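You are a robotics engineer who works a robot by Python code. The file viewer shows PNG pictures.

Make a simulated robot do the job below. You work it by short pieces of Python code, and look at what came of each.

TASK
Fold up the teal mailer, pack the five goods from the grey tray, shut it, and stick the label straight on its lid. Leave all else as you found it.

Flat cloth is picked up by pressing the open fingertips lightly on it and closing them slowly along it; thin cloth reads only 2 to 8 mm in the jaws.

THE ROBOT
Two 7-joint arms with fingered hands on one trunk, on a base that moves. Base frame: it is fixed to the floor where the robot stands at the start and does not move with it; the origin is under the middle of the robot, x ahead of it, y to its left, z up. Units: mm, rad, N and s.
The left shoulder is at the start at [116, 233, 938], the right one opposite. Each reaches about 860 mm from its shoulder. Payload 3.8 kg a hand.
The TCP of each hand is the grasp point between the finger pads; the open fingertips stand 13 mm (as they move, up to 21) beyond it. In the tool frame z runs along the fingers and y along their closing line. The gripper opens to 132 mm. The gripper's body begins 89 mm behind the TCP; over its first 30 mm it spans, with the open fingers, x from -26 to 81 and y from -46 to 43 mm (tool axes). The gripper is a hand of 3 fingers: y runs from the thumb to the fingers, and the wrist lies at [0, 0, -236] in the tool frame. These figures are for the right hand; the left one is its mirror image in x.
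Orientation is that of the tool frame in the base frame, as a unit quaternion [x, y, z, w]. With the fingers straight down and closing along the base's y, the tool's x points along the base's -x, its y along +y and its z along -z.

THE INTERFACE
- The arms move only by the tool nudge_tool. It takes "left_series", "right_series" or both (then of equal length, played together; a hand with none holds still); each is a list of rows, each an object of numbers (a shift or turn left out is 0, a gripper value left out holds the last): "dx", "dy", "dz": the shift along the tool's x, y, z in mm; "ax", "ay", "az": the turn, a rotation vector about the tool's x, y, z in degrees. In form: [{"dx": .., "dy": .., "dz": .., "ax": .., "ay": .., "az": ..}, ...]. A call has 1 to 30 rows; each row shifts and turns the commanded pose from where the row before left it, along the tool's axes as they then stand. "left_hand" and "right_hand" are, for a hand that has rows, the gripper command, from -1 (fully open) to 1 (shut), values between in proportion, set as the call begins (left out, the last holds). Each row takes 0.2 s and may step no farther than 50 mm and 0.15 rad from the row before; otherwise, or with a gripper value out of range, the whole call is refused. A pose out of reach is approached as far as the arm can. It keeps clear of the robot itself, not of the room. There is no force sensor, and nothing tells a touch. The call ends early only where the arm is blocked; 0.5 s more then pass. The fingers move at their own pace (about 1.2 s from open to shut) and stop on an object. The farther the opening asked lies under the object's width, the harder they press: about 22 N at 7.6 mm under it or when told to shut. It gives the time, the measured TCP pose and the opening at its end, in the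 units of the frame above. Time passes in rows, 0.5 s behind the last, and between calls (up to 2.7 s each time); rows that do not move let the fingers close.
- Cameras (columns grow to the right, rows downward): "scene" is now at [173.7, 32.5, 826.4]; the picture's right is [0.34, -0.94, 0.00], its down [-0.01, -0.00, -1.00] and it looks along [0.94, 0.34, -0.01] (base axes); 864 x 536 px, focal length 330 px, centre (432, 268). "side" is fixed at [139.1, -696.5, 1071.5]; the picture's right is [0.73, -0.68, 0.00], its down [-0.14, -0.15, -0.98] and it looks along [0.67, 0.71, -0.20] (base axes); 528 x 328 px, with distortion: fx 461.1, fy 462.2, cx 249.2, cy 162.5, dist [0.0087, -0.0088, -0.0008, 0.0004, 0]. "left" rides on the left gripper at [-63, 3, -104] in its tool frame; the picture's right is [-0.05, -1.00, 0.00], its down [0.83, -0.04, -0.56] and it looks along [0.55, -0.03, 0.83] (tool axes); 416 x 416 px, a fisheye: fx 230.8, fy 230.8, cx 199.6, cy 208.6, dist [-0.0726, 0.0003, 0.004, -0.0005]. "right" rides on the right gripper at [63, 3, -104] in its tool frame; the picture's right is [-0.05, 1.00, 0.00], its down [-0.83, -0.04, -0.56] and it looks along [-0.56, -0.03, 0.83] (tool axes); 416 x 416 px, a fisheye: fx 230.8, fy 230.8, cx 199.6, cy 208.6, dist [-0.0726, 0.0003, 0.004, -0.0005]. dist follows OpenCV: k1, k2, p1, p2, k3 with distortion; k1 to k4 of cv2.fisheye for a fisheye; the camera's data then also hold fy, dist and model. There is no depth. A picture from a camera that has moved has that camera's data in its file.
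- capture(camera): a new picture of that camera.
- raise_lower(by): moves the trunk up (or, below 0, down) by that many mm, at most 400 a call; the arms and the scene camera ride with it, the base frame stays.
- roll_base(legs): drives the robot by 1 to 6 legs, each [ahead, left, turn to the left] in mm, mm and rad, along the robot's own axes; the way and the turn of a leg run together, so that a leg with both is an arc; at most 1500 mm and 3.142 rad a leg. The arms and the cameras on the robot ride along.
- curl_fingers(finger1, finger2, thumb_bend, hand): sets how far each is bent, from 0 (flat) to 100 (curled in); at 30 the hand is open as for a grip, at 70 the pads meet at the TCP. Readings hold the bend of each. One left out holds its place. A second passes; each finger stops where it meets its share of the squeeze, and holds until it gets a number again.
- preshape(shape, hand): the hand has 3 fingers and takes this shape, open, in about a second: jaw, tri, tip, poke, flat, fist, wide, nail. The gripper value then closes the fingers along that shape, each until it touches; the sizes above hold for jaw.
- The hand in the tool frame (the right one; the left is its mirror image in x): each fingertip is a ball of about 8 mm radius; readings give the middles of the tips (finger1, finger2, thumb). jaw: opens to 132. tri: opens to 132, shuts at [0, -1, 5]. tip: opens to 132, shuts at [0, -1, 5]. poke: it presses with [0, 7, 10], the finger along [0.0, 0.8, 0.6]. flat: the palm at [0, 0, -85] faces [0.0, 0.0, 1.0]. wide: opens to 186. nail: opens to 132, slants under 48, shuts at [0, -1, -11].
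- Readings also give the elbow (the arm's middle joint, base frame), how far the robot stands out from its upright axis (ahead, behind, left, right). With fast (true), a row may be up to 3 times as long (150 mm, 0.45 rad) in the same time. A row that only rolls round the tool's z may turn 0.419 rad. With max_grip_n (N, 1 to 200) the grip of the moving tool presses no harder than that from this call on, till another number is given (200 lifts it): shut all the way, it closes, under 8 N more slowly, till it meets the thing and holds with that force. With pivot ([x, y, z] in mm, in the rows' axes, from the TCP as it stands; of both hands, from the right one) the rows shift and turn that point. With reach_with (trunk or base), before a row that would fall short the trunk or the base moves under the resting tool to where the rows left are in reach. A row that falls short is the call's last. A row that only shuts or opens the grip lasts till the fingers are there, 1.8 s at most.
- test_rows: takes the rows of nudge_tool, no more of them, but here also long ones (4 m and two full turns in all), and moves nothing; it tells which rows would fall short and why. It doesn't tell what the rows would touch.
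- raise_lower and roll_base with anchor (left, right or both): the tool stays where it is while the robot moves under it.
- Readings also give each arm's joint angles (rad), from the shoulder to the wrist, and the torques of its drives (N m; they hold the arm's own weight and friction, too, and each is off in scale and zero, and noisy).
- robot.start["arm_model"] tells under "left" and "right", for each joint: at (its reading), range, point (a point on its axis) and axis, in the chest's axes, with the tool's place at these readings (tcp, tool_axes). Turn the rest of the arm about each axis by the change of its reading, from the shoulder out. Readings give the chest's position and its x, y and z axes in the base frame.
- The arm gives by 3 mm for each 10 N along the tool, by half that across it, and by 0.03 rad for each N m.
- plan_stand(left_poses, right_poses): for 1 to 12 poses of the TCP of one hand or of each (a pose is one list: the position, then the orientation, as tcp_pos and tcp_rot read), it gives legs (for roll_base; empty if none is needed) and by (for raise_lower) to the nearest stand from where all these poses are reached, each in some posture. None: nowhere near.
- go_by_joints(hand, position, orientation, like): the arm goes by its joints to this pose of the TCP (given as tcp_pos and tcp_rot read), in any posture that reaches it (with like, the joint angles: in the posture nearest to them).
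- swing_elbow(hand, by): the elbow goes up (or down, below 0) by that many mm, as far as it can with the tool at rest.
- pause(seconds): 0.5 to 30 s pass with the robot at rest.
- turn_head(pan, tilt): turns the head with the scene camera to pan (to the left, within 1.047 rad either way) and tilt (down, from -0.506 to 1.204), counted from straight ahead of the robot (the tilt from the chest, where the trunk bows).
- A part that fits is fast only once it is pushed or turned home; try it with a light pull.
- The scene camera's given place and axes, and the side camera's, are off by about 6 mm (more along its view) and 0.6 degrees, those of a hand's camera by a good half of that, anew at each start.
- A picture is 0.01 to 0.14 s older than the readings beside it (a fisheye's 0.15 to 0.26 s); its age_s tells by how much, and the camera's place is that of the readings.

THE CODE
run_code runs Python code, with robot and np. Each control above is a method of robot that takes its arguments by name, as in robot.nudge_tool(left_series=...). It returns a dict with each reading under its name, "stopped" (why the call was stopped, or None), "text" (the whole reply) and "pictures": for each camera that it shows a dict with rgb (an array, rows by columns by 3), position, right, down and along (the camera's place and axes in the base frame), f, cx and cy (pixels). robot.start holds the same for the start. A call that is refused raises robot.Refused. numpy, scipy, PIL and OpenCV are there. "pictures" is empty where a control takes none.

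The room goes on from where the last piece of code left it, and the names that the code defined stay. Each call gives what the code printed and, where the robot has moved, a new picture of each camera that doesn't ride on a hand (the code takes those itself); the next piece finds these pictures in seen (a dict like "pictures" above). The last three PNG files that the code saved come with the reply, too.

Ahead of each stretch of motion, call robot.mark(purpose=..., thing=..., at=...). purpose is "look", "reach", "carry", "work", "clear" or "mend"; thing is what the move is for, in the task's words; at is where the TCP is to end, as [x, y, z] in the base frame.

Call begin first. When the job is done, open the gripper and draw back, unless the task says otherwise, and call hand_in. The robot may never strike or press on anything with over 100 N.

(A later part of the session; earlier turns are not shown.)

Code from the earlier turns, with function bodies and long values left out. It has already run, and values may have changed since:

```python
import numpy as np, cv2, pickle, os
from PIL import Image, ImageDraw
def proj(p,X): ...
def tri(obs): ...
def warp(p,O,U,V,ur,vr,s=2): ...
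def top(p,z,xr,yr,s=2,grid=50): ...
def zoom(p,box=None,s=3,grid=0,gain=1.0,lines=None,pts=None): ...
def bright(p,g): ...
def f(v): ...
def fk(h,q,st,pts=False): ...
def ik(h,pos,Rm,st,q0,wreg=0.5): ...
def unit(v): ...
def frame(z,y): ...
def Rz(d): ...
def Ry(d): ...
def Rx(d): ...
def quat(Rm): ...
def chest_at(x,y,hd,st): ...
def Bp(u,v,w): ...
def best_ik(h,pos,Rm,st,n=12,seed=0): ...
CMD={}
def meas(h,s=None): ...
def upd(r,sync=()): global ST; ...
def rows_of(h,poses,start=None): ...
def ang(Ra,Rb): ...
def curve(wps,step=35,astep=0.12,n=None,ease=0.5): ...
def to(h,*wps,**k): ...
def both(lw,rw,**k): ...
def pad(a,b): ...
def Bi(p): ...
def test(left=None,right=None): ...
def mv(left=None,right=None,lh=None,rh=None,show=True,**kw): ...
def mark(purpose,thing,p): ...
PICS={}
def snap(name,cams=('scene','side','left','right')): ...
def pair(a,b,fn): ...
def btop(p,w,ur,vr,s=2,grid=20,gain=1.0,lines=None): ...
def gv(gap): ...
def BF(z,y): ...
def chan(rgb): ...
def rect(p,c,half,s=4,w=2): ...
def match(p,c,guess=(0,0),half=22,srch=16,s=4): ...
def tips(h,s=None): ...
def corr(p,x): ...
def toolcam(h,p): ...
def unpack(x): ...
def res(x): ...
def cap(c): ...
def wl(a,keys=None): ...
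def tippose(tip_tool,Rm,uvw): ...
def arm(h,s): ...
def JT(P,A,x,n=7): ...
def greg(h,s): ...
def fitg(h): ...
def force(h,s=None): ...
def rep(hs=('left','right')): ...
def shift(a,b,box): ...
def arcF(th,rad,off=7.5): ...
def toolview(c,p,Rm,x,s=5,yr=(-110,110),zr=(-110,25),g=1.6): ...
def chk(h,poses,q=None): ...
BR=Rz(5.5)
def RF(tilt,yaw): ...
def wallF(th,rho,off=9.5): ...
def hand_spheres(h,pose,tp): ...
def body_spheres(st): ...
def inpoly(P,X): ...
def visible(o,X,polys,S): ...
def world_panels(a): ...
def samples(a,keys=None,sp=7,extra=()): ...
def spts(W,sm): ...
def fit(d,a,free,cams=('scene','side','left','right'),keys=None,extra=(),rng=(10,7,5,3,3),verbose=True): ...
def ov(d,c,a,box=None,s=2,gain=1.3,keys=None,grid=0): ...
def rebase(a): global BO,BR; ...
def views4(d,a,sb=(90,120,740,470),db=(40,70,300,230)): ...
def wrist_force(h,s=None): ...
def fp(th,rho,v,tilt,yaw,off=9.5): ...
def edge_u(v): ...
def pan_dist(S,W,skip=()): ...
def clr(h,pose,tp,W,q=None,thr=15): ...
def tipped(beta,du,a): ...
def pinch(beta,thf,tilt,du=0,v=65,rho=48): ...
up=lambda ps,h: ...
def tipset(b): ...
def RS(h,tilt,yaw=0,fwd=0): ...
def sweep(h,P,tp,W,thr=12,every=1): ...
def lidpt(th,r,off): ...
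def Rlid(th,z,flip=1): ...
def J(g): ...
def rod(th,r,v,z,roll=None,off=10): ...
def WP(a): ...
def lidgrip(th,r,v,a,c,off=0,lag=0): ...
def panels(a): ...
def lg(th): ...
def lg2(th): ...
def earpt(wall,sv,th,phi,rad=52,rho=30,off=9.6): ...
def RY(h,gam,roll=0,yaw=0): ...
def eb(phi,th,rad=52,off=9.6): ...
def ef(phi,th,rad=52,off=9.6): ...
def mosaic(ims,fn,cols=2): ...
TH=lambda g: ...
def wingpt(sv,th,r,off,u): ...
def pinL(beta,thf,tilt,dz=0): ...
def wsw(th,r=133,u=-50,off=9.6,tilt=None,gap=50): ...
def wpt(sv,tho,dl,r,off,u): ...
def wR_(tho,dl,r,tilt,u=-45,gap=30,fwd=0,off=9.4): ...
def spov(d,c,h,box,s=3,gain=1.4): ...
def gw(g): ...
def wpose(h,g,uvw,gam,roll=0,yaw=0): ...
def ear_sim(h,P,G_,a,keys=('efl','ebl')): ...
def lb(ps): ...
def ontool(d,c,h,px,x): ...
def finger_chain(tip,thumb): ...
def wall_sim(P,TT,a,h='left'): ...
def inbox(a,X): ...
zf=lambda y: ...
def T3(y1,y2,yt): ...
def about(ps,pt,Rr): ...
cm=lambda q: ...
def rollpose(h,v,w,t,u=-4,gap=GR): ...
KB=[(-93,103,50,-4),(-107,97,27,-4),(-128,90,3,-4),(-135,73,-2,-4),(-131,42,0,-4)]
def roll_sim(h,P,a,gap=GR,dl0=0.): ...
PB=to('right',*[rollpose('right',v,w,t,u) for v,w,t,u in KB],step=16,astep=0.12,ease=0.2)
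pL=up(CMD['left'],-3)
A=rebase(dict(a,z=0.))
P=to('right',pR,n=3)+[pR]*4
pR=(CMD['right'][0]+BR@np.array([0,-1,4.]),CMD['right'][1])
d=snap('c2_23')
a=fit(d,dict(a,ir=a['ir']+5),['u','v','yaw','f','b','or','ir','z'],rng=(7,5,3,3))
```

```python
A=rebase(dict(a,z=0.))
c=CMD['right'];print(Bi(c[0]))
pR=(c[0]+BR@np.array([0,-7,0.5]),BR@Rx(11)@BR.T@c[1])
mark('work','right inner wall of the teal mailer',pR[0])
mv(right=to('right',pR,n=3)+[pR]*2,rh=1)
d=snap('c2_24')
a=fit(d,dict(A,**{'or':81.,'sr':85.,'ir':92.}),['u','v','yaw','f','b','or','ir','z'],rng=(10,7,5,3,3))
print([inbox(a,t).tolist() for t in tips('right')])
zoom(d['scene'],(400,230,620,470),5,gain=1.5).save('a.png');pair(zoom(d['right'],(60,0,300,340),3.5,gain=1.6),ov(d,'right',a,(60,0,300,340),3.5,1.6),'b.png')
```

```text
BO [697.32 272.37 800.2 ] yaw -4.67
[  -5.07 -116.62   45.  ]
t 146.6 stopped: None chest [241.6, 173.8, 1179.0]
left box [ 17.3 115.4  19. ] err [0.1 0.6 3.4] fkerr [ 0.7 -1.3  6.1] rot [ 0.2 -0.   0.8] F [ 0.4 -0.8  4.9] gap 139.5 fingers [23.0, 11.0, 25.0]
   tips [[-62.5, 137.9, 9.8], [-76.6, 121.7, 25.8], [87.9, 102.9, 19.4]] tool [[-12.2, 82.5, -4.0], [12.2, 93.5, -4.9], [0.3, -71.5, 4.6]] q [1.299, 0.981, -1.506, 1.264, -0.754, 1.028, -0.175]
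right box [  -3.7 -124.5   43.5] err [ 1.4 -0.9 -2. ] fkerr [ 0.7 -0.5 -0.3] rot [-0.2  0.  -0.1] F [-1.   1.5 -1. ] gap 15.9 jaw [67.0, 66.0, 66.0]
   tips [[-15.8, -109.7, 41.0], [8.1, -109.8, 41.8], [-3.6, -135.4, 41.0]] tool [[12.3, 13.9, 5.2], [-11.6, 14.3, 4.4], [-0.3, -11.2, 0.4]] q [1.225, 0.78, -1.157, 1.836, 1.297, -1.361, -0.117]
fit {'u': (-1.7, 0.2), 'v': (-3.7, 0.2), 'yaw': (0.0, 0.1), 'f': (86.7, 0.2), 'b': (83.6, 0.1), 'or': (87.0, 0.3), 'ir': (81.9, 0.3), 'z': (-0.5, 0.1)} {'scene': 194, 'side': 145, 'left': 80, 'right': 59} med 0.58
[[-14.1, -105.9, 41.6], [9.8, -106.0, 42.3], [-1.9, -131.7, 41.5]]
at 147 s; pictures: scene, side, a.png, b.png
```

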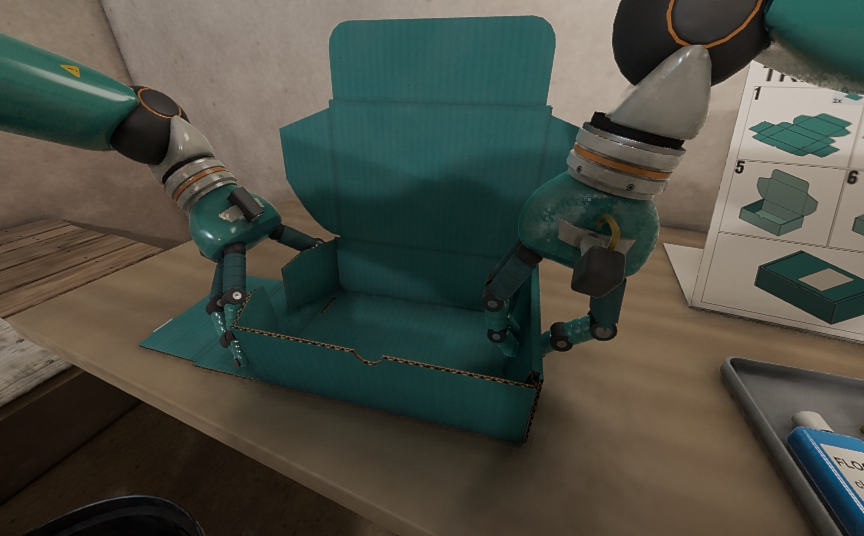

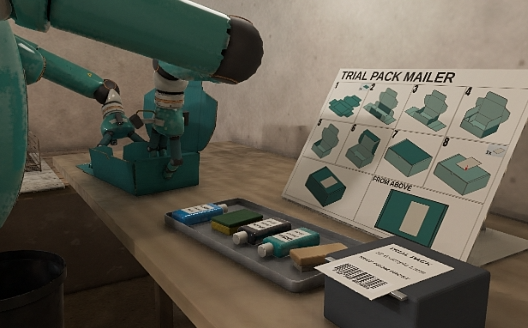

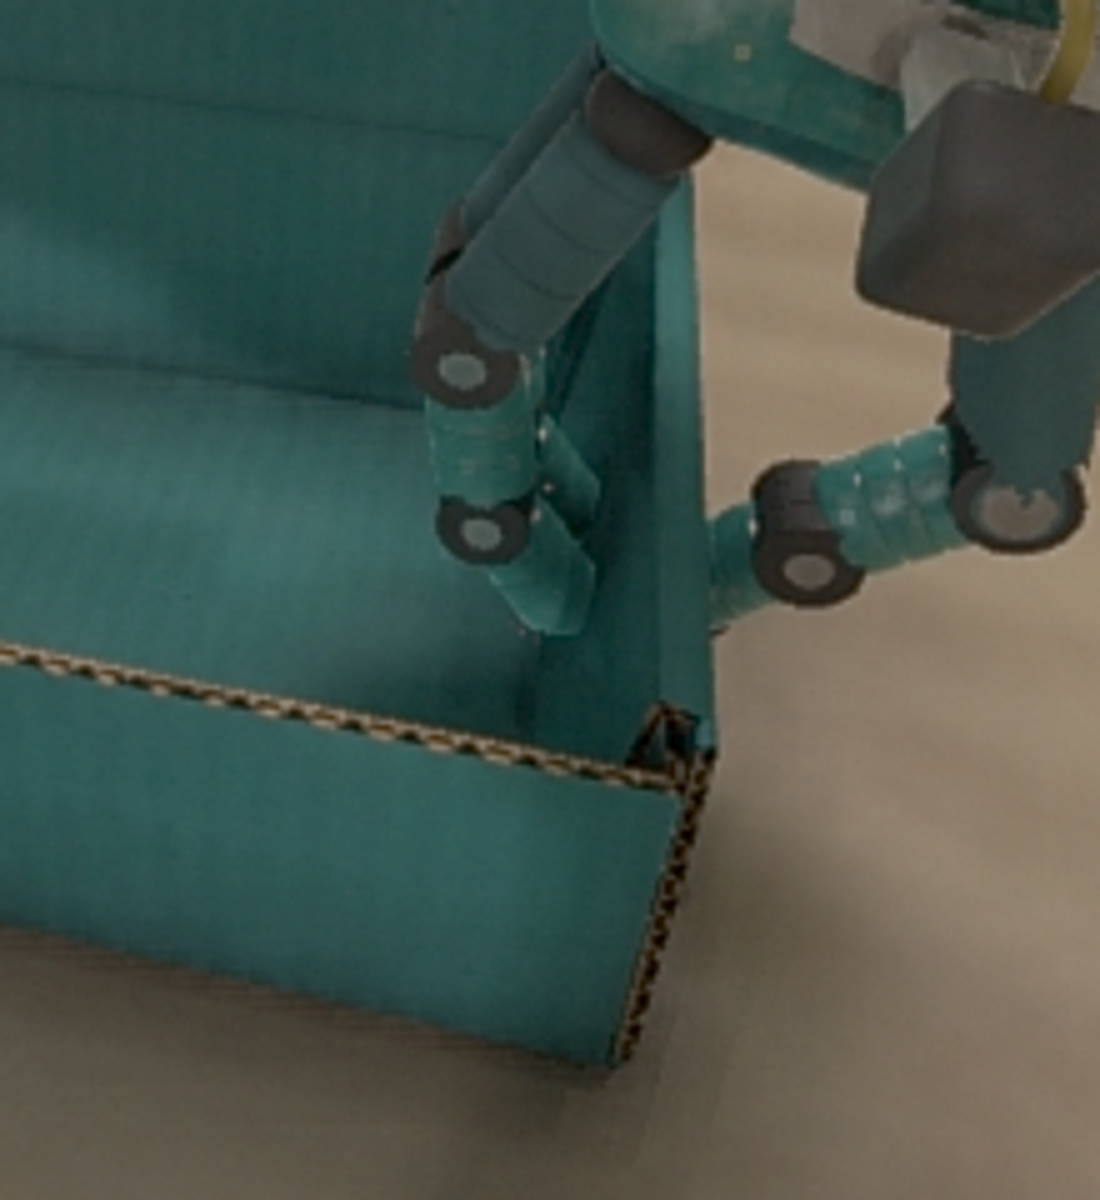

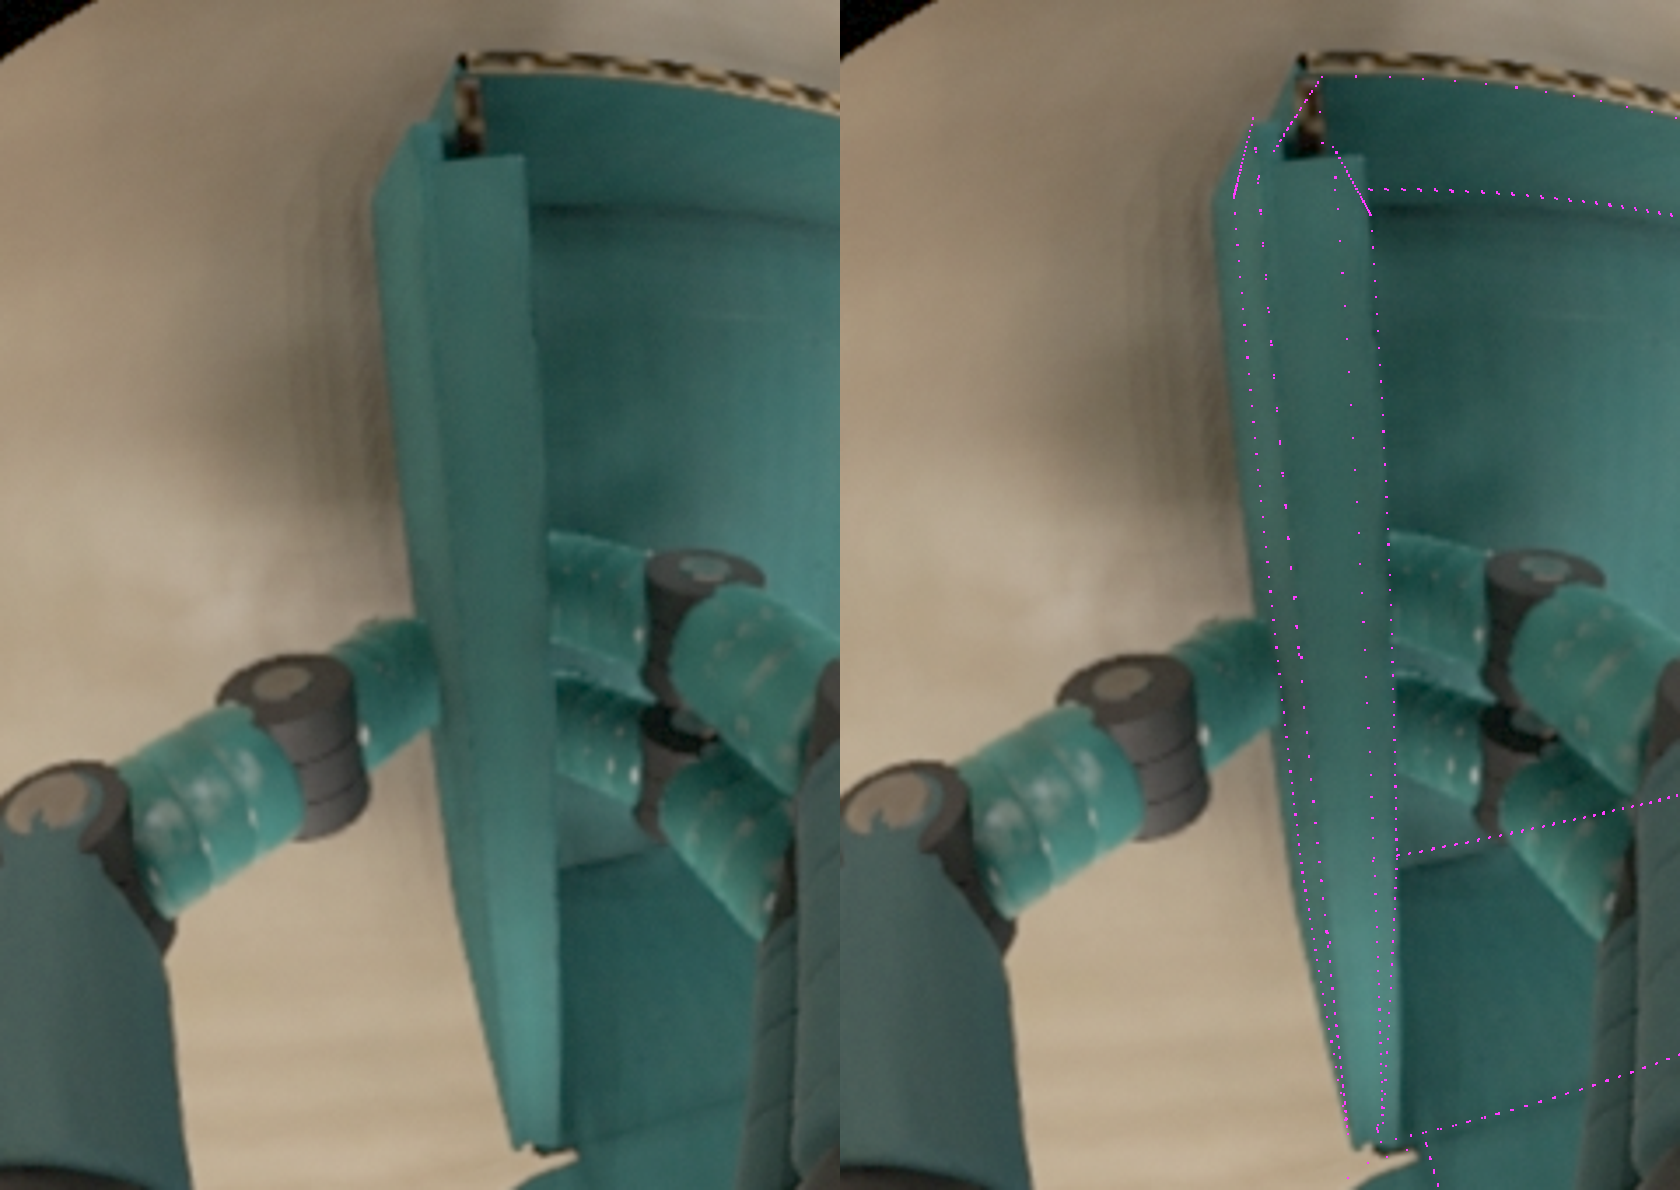

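```python
def enh(p,box,s,lo=None,hi=None):
    r=p['rgb'][box[1]:box[3],box[0]:box[2]].astype(np.float32);lo=np.percentile(r,1) if lo is None else lo;hi=np.percentile(r,99) if hi is None else hi
    return Image.fromarray((255*np.clip((r-lo)/(hi-lo),0,1)**0.8).astype(np.uint8)).resize((int((box[2]-box[0])*s),int((box[3]-box[1])*s)),Image.BICUBIC)
def avg(c,n=6):
    L=[cap(c) for _ in range(n)];p=dict(L[0]);p['rgb']=np.mean([x['rgb'].astype(np.float32) for x in L],0).round().astype(np.uint8);return p
ds=avg('scene');dl=avg('left')
pair(enh(PICS['c2_23']['scene'],(470,280,550,400),8,10,90),enh(ds,(475,280,555,400),8,10,90),'a.png')
pair(enh(PICS['c2_23']['left'],(130,215,190,290),12,10,110),enh(dl,(130,215,190,290),12,10,110),'b.png')
print(proj(dl,[Bp(-52,-114,2),Bp(-26,-114,2),Bp(26,-114,2)]),proj(ds,[Bp(-52,-114,2),Bp(-26,-114,2),Bp(26,-114,2),Bp(52,-114,2),Bp(70,-114,2)]))
```

```text
[[167.8  234.47]
 [184.25 234.09]
 [218.16 232.96]] [[508.46 412.37]
 [510.24 387.87]
 [513.14 348.06]
 [514.33 331.68]
 [515.07 321.42]]
at 147 s; pictures: a.png, b.png
```

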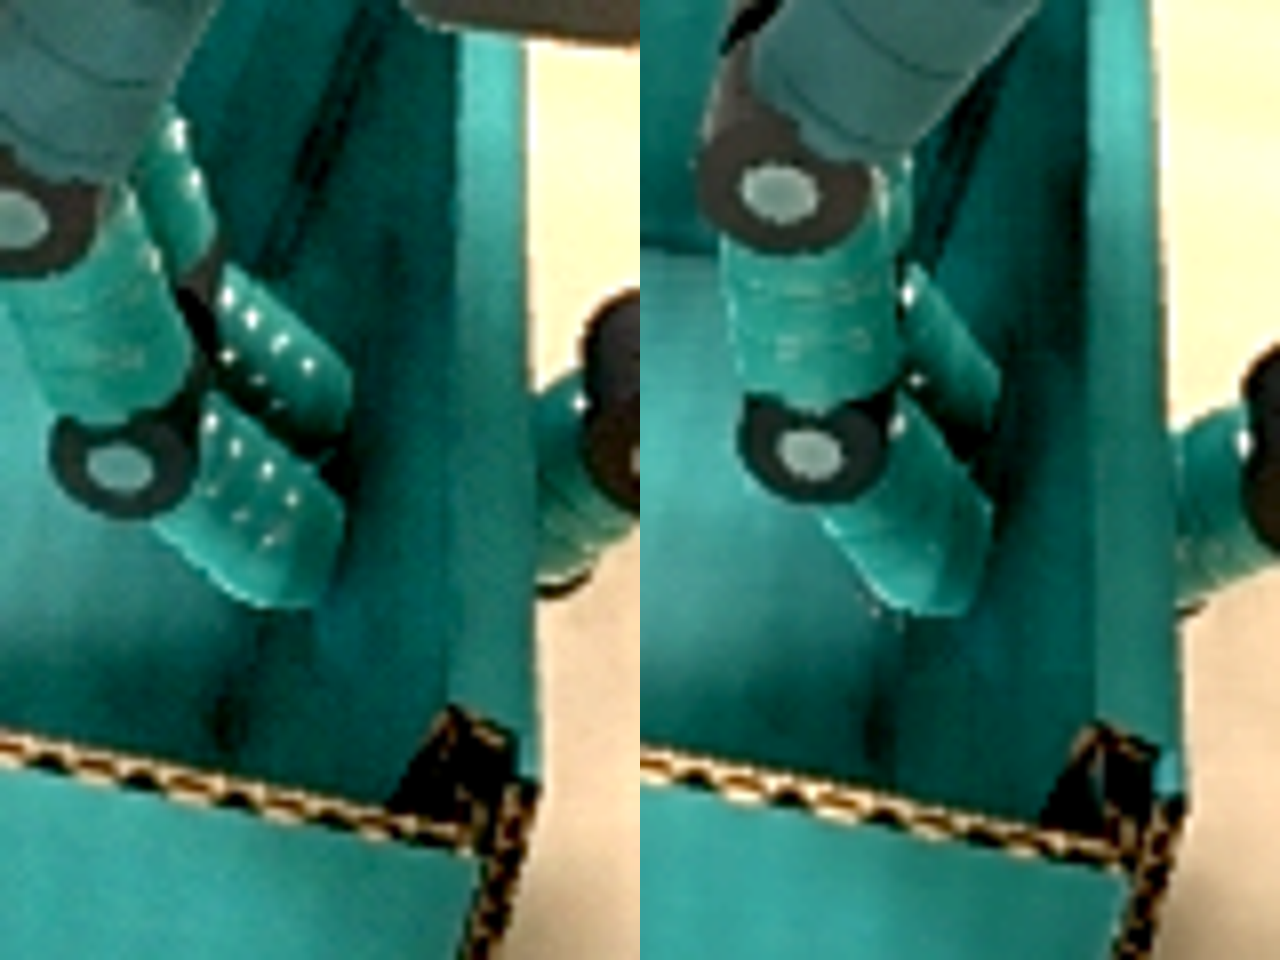

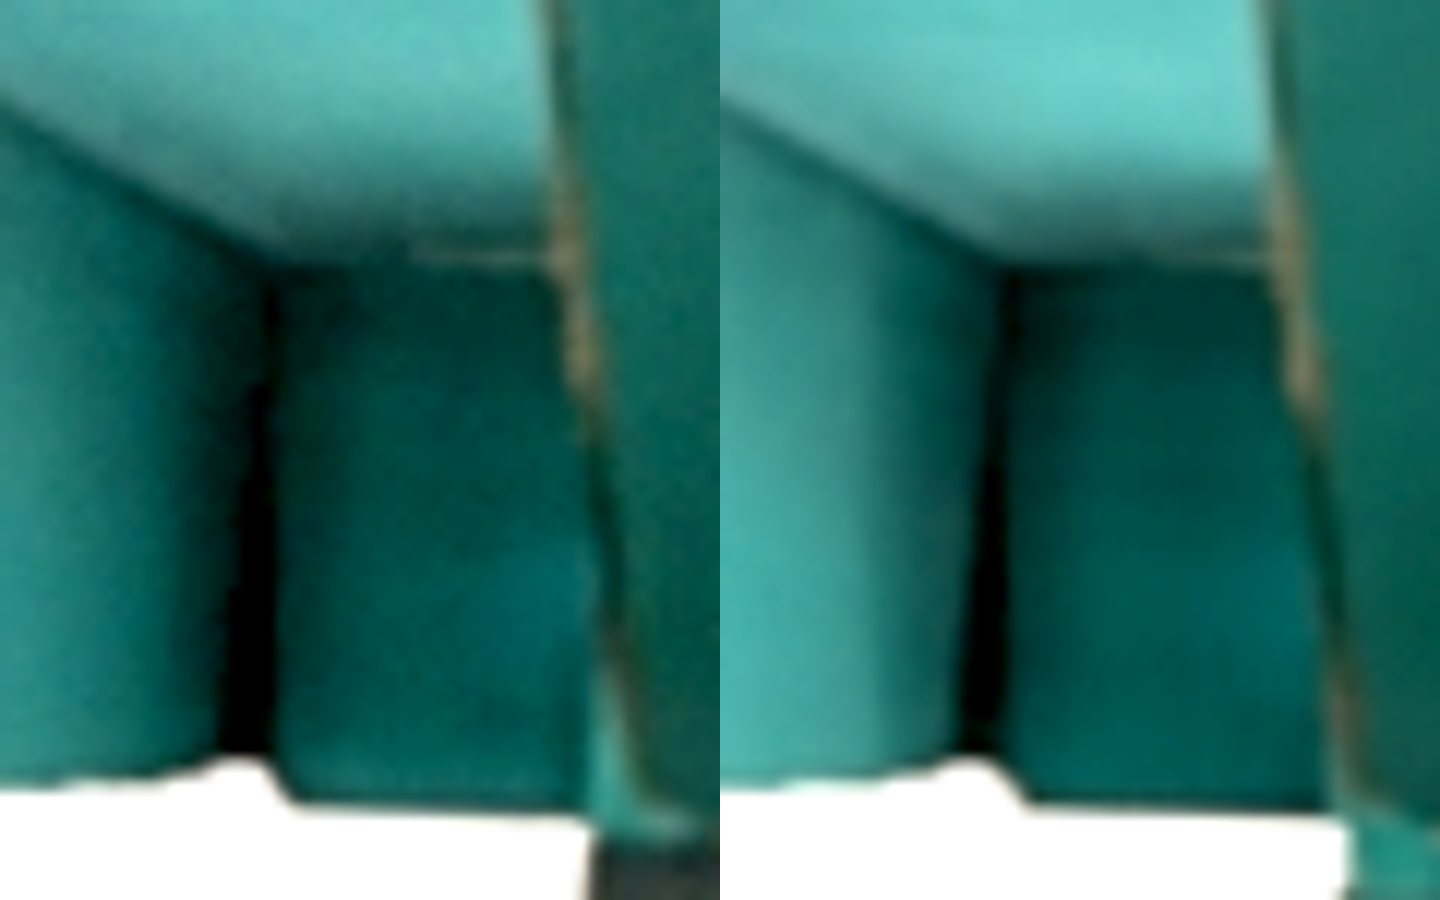

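```python
A=rebase(dict(a,z=0.))
p1=(Bp(-2,-113,38),RS('right',3));p2=(Bp(-2,-112,22),RS('right',0));p3=(Bp(-2,-116,22.5),RS('right',3))
print(clr('right',p2,J(30),WP(dict(A,ir=76.)),None,12))
mark('work','right inner wall of the teal mailer',p3[0])
mv(right=to('right',p1,p2,n=4),rh=gv(21))
mv(right=to('right',p3,n=3)+[p3]*2,rh=1)
d=snap('c2_25')
a=fit(d,dict(A,**{'or':89.,'sr':88.,'ir':90.}),['u','v','yaw','f','b','or','ir','z'],rng=(10,7,5,3,3))
print([inbox(a,t).tolist() for t in tips('right')])
enh(d['scene'],(440,260,580,450),6,10,120).save('a.png');pair(zoom(d['right'],(60,0,300,340),3.5,gain=1.6),ov(d,'right',a,(60,0,300,340),3.5,1.6),'b.png');enh(avg('left'),(130,215,200,290),12,10,110).save('c.png')
```

```text
BO [695.31 268.77 800.2 ] yaw -4.65
{'base': (np.float64(6.1), 'f1.14'), 'efr': (np.float64(8.7), 'th.14'), 'ebr': (np.float64(10.0), 'th.14'), 'or': (np.float64(5.1), 'th.14'), 'ir': (np.float64(-5.0), 'f2.14'), 'table': (np.float64(8.7), 'f1.14')}
t 147.9 stopped: None chest [240.9, 175.0, 1177.8]
left box [ 18.9 119.4  18.9] err [-0.1  0.8  3.3] fkerr [-0.5  1.1  4.4] rot [0.3 0.  0.8] F [0.6 0.9 4.7] gap 139.5 fingers [23.0, 11.0, 26.0]
   tips [[-61.0, 141.9, 9.9], [-75.1, 125.7, 25.9], [89.4, 106.8, 19.2]] tool [[-12.2, 82.5, -4.0], [12.2, 93.5, -4.9], [0.3, -71.5, 4.6]] q [1.299, 0.981, -1.508, 1.262, -0.754, 1.03, -0.175]
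right box [  -0.4 -114.2   21.7] err [ 1.6 -2.2 -0.3] fkerr [ 0.3 -0.6  0. ] rot [-0.1  0.1 -0.4] F [-0.6 -4.8  4.3] gap 22.4 jaw [65.0, 65.0, 63.0]
   tips [[-11.6, -96.8, 16.9], [12.1, -97.2, 16.6], [-0.4, -131.3, 19.1]] tool [[11.4, 17.3, 4.8], [-12.3, 17.1, 5.0], [-0.1, -17.1, 2.6]] q [1.299, 0.637, -1.25, 1.693, 1.271, -1.492, -0.091]
t 149.0 stopped: None chest [241.1, 175.5, 1177.8]
left box [ 18.3 121.4  18.5] err [-0.6  2.9  2.9] fkerr [-0.6  2.6  4.3] rot [ 0.3 -0.   0.7] F [-0.4  2.8  4.4] gap 139.6 fingers [22.0, 10.0, 26.0]
   tips [[-61.8, 144.4, 9.2], [-75.6, 128.0, 25.4], [88.8, 108.6, 18.9]] tool [[-12.4, 82.8, -4.0], [12.2, 93.5, -4.9], [0.3, -71.5, 4.6]] q [1.299, 0.983, -1.508, 1.262, -0.754, 1.031, -0.176]
right box [  -1.5 -116.8   21.1] err [ 0.5 -0.8 -1.4] fkerr [ 0.4 -0.8 -1.5] rot [-0.2 -0.1 -0.2] F [-0.8 -2.9 -0.1] gap 14.3 jaw [70.0, 70.0, 66.0]
   tips [[-13.8, -107.5, 18.5], [11.4, -106.6, 18.4], [-1.3, -127.3, 19.6]] tool [[12.4, 9.1, 3.0], [-12.8, 10.1, 3.2], [-0.2, -10.6, 1.0]] q [1.269, 0.679, -1.232, 1.735, 1.26, -1.449, -0.103]
fit {'u': (0.1, 0.2), 'v': (2.8, 0.3), 'yaw': (0.4, 0.1), 'f': (87.0, 0.2), 'b': (83.4, 0.1), 'or': (89.2, 0.3), 'ir': (88.7, 0.3), 'z': (-0.6, 0.1)} {'scene': 181, 'side': 136, 'left': 93, 'right': 34} med 0.57
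[[-14.8, -110.2, 19.1], [10.4, -109.4, 19.0], [-2.4, -130.1, 20.2]]
at 149 s; pictures: scene, side, a.png, b.png, c.png
```

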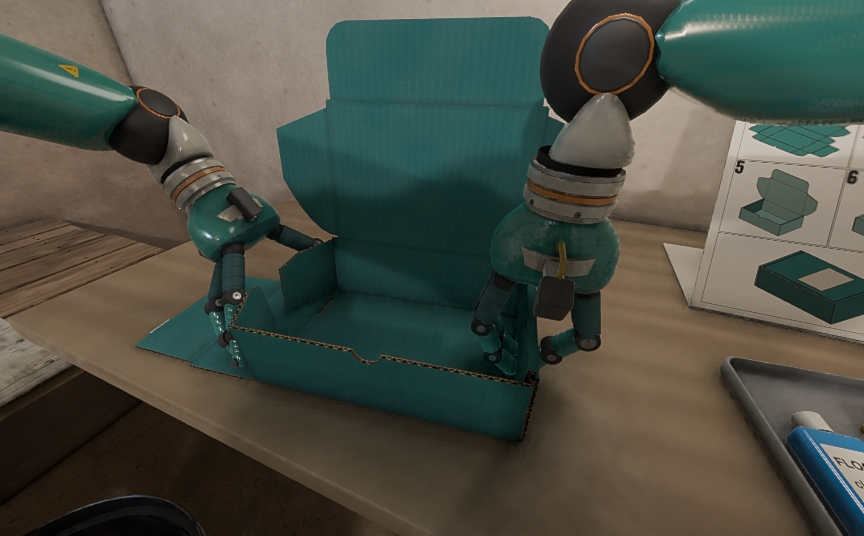

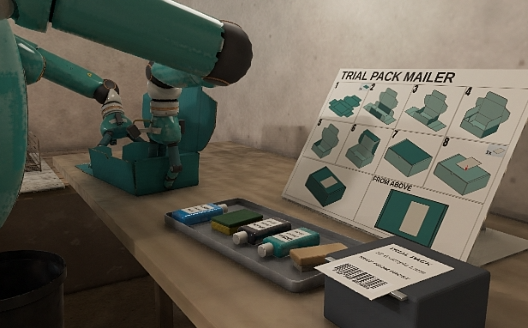

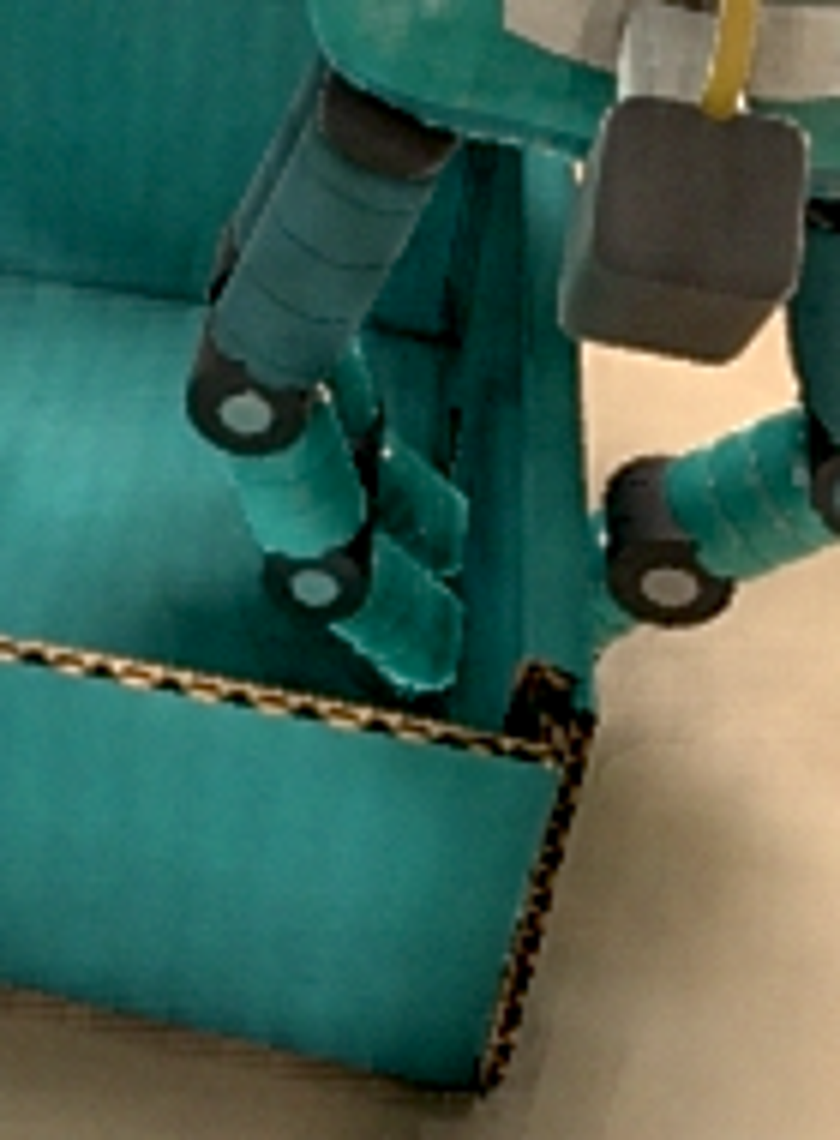

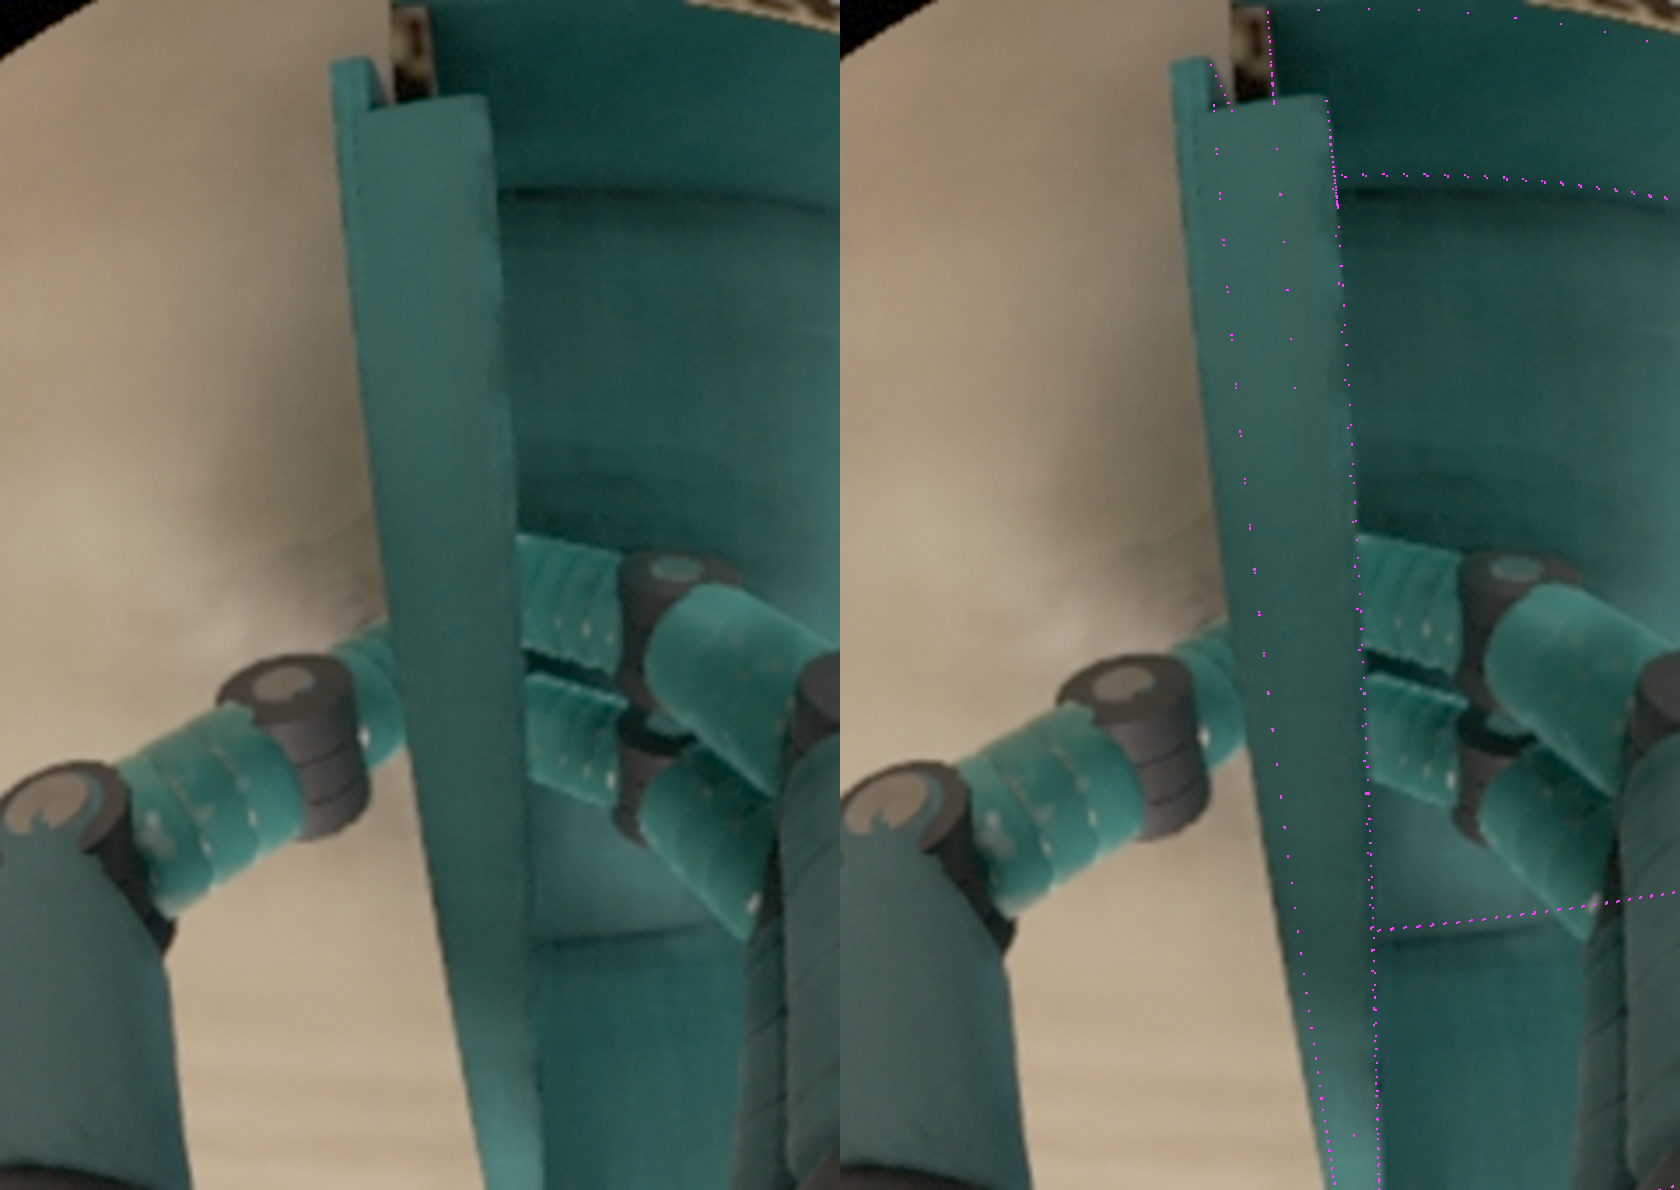

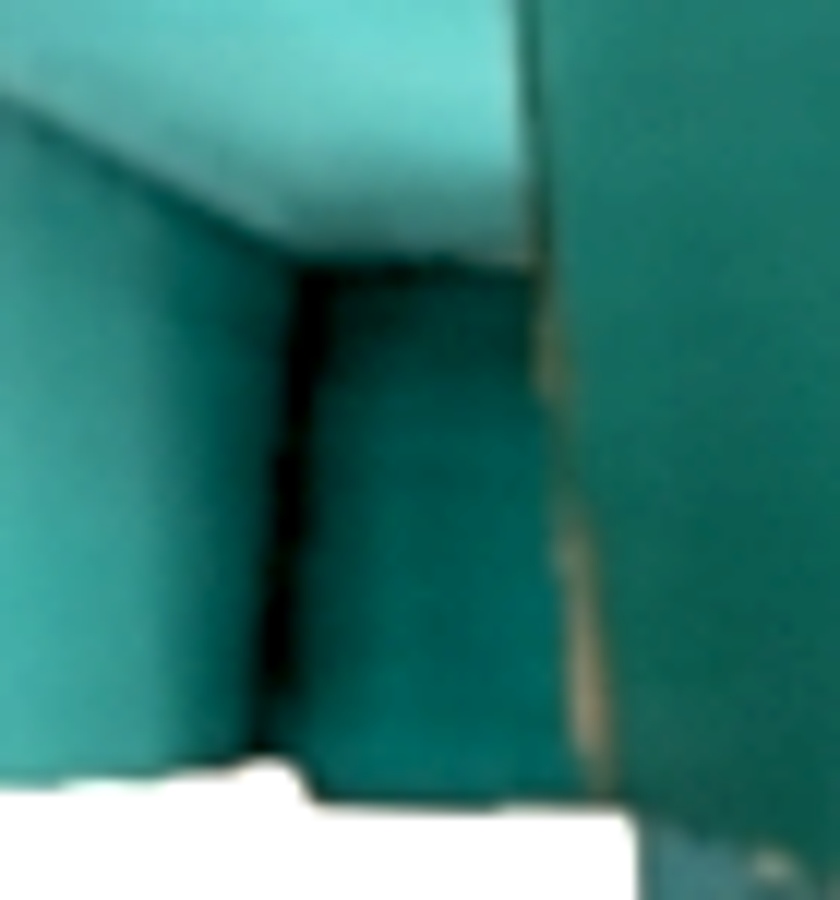

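```python
import inspect
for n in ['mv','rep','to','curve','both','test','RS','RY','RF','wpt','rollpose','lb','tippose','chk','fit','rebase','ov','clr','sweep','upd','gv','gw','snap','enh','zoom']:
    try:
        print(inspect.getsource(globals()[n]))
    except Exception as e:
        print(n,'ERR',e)
rep()
```

```text
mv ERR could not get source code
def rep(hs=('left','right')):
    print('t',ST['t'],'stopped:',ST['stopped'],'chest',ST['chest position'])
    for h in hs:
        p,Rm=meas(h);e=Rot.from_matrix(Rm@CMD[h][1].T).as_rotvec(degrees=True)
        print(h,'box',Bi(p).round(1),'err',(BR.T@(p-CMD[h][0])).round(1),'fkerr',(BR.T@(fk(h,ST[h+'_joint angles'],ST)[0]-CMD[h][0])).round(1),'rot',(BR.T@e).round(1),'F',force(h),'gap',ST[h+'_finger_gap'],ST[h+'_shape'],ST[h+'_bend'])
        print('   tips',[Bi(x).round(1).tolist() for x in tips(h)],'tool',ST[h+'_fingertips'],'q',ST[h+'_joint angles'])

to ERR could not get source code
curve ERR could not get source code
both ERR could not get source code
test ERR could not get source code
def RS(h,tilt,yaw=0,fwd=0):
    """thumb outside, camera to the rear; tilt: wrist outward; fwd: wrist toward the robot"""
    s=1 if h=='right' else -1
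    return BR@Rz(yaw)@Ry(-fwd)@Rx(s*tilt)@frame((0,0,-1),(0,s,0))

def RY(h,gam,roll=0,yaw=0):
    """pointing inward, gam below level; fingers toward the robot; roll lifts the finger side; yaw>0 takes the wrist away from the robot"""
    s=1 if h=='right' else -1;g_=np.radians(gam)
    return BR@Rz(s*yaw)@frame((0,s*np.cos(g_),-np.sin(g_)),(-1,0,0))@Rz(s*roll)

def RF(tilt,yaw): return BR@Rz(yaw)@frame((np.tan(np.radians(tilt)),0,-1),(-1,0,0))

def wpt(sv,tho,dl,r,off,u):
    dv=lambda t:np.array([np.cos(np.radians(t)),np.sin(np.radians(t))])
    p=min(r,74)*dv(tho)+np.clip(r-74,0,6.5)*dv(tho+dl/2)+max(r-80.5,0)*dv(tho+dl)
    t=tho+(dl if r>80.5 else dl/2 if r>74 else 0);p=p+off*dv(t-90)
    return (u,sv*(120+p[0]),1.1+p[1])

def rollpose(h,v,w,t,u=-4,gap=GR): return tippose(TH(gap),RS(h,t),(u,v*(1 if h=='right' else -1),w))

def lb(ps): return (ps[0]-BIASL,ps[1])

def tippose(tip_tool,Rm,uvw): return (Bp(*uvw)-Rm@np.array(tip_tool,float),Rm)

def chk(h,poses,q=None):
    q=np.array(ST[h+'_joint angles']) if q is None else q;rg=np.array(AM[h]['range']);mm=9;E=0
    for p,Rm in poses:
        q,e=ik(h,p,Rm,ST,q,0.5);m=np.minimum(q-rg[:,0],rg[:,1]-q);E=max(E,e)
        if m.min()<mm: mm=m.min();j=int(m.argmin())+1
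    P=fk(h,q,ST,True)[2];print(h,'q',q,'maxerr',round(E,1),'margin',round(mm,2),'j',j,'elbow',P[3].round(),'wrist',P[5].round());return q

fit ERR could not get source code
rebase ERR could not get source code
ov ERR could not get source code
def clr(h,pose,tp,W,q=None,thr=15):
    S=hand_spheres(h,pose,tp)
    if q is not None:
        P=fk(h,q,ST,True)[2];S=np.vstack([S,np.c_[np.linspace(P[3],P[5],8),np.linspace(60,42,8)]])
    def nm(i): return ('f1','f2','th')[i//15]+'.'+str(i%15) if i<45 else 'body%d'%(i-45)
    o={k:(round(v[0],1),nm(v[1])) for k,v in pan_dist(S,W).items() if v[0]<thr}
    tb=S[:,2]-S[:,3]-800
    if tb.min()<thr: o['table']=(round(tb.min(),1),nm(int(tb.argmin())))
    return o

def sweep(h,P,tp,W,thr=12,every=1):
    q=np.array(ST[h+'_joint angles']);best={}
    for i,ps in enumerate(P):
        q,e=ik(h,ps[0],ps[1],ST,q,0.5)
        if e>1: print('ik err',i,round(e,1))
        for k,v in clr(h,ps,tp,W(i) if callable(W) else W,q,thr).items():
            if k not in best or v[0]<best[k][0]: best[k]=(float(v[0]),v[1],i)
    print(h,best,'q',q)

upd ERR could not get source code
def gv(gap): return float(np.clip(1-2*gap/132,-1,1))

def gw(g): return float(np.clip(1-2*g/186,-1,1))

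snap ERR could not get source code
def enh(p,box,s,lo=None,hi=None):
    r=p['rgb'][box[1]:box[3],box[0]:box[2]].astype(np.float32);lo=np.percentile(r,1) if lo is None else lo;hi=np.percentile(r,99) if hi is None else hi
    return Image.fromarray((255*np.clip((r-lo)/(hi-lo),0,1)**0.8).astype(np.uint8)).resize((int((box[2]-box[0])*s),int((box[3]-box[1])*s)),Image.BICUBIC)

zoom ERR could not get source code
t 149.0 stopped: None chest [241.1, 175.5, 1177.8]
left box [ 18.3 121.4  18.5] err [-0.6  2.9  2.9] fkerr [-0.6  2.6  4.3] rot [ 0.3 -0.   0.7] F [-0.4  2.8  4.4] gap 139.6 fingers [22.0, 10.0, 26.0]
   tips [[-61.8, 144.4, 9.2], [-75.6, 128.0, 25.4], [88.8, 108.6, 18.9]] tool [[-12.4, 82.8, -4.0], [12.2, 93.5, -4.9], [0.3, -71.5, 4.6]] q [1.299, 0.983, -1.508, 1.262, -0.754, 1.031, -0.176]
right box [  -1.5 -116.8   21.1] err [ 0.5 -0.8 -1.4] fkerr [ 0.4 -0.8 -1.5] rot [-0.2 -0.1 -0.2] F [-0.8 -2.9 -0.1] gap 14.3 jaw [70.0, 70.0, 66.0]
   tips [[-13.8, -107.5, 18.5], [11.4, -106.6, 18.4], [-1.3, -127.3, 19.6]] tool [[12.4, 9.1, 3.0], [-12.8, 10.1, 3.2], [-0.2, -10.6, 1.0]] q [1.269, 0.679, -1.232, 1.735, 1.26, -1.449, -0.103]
at 149 s; pictures: none, as the robot has not moved
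```

```python
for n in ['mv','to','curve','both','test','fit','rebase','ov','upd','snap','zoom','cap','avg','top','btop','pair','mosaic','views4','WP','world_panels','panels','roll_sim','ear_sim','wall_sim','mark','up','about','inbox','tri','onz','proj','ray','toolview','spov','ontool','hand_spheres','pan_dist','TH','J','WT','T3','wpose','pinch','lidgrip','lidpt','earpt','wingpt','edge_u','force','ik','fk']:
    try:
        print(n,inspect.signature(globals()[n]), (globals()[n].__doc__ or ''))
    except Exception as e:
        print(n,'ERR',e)
print(a)
d=snap('s81')
print(type(d), list(d.keys()) if isinstance(d,dict) else None)
Image.fromarray(d['scene']['rgb']).resize((1296,804),Image.BICUBIC).save('a.png')
Image.fromarray(d['side']['rgb']).resize((1056,656),Image.BICUBIC).save('b.png')
im=Image.new('RGB',(1664,832));im.paste(Image.fromarray(d['left']['rgb']).resize((832,832),Image.BICUBIC),(0,0));im.paste(Image.fromarray(d['right']['rgb']).resize((832,832),Image.BICUBIC),(832,0));im.save('c.png')
```

```text
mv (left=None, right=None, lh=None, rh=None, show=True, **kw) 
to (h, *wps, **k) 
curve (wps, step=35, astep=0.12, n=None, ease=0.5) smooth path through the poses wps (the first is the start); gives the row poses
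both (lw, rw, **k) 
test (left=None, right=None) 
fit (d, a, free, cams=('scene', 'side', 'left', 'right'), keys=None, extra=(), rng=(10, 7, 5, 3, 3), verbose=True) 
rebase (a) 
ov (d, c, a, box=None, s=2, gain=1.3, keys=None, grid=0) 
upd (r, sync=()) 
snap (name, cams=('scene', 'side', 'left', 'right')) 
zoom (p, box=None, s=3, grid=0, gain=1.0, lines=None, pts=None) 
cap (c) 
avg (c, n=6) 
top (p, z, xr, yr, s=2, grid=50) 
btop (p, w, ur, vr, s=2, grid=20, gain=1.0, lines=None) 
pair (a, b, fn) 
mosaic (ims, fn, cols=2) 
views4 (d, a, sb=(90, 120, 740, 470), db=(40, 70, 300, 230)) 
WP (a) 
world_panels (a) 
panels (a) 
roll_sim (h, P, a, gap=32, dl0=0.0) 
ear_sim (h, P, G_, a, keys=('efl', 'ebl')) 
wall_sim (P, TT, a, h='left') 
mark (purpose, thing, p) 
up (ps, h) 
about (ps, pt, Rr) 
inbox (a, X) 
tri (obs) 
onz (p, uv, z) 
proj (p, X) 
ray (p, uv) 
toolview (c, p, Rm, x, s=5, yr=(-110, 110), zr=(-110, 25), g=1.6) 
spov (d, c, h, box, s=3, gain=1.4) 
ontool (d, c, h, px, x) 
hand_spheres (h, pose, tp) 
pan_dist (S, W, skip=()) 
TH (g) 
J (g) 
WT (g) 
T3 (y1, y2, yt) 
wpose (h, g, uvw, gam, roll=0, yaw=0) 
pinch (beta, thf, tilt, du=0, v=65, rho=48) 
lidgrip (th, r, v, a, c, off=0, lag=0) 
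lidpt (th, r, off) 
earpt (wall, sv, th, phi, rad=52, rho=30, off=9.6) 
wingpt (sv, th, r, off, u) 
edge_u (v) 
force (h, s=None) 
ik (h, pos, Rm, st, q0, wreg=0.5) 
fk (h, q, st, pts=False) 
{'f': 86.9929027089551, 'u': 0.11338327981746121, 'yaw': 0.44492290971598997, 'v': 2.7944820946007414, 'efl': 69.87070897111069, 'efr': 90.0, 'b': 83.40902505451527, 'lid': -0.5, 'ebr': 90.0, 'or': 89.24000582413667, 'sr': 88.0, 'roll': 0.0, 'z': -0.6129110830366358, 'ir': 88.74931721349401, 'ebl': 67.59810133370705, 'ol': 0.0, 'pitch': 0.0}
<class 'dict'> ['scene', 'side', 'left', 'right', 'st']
at 149 s; pictures: a.png, b.png, c.png
```

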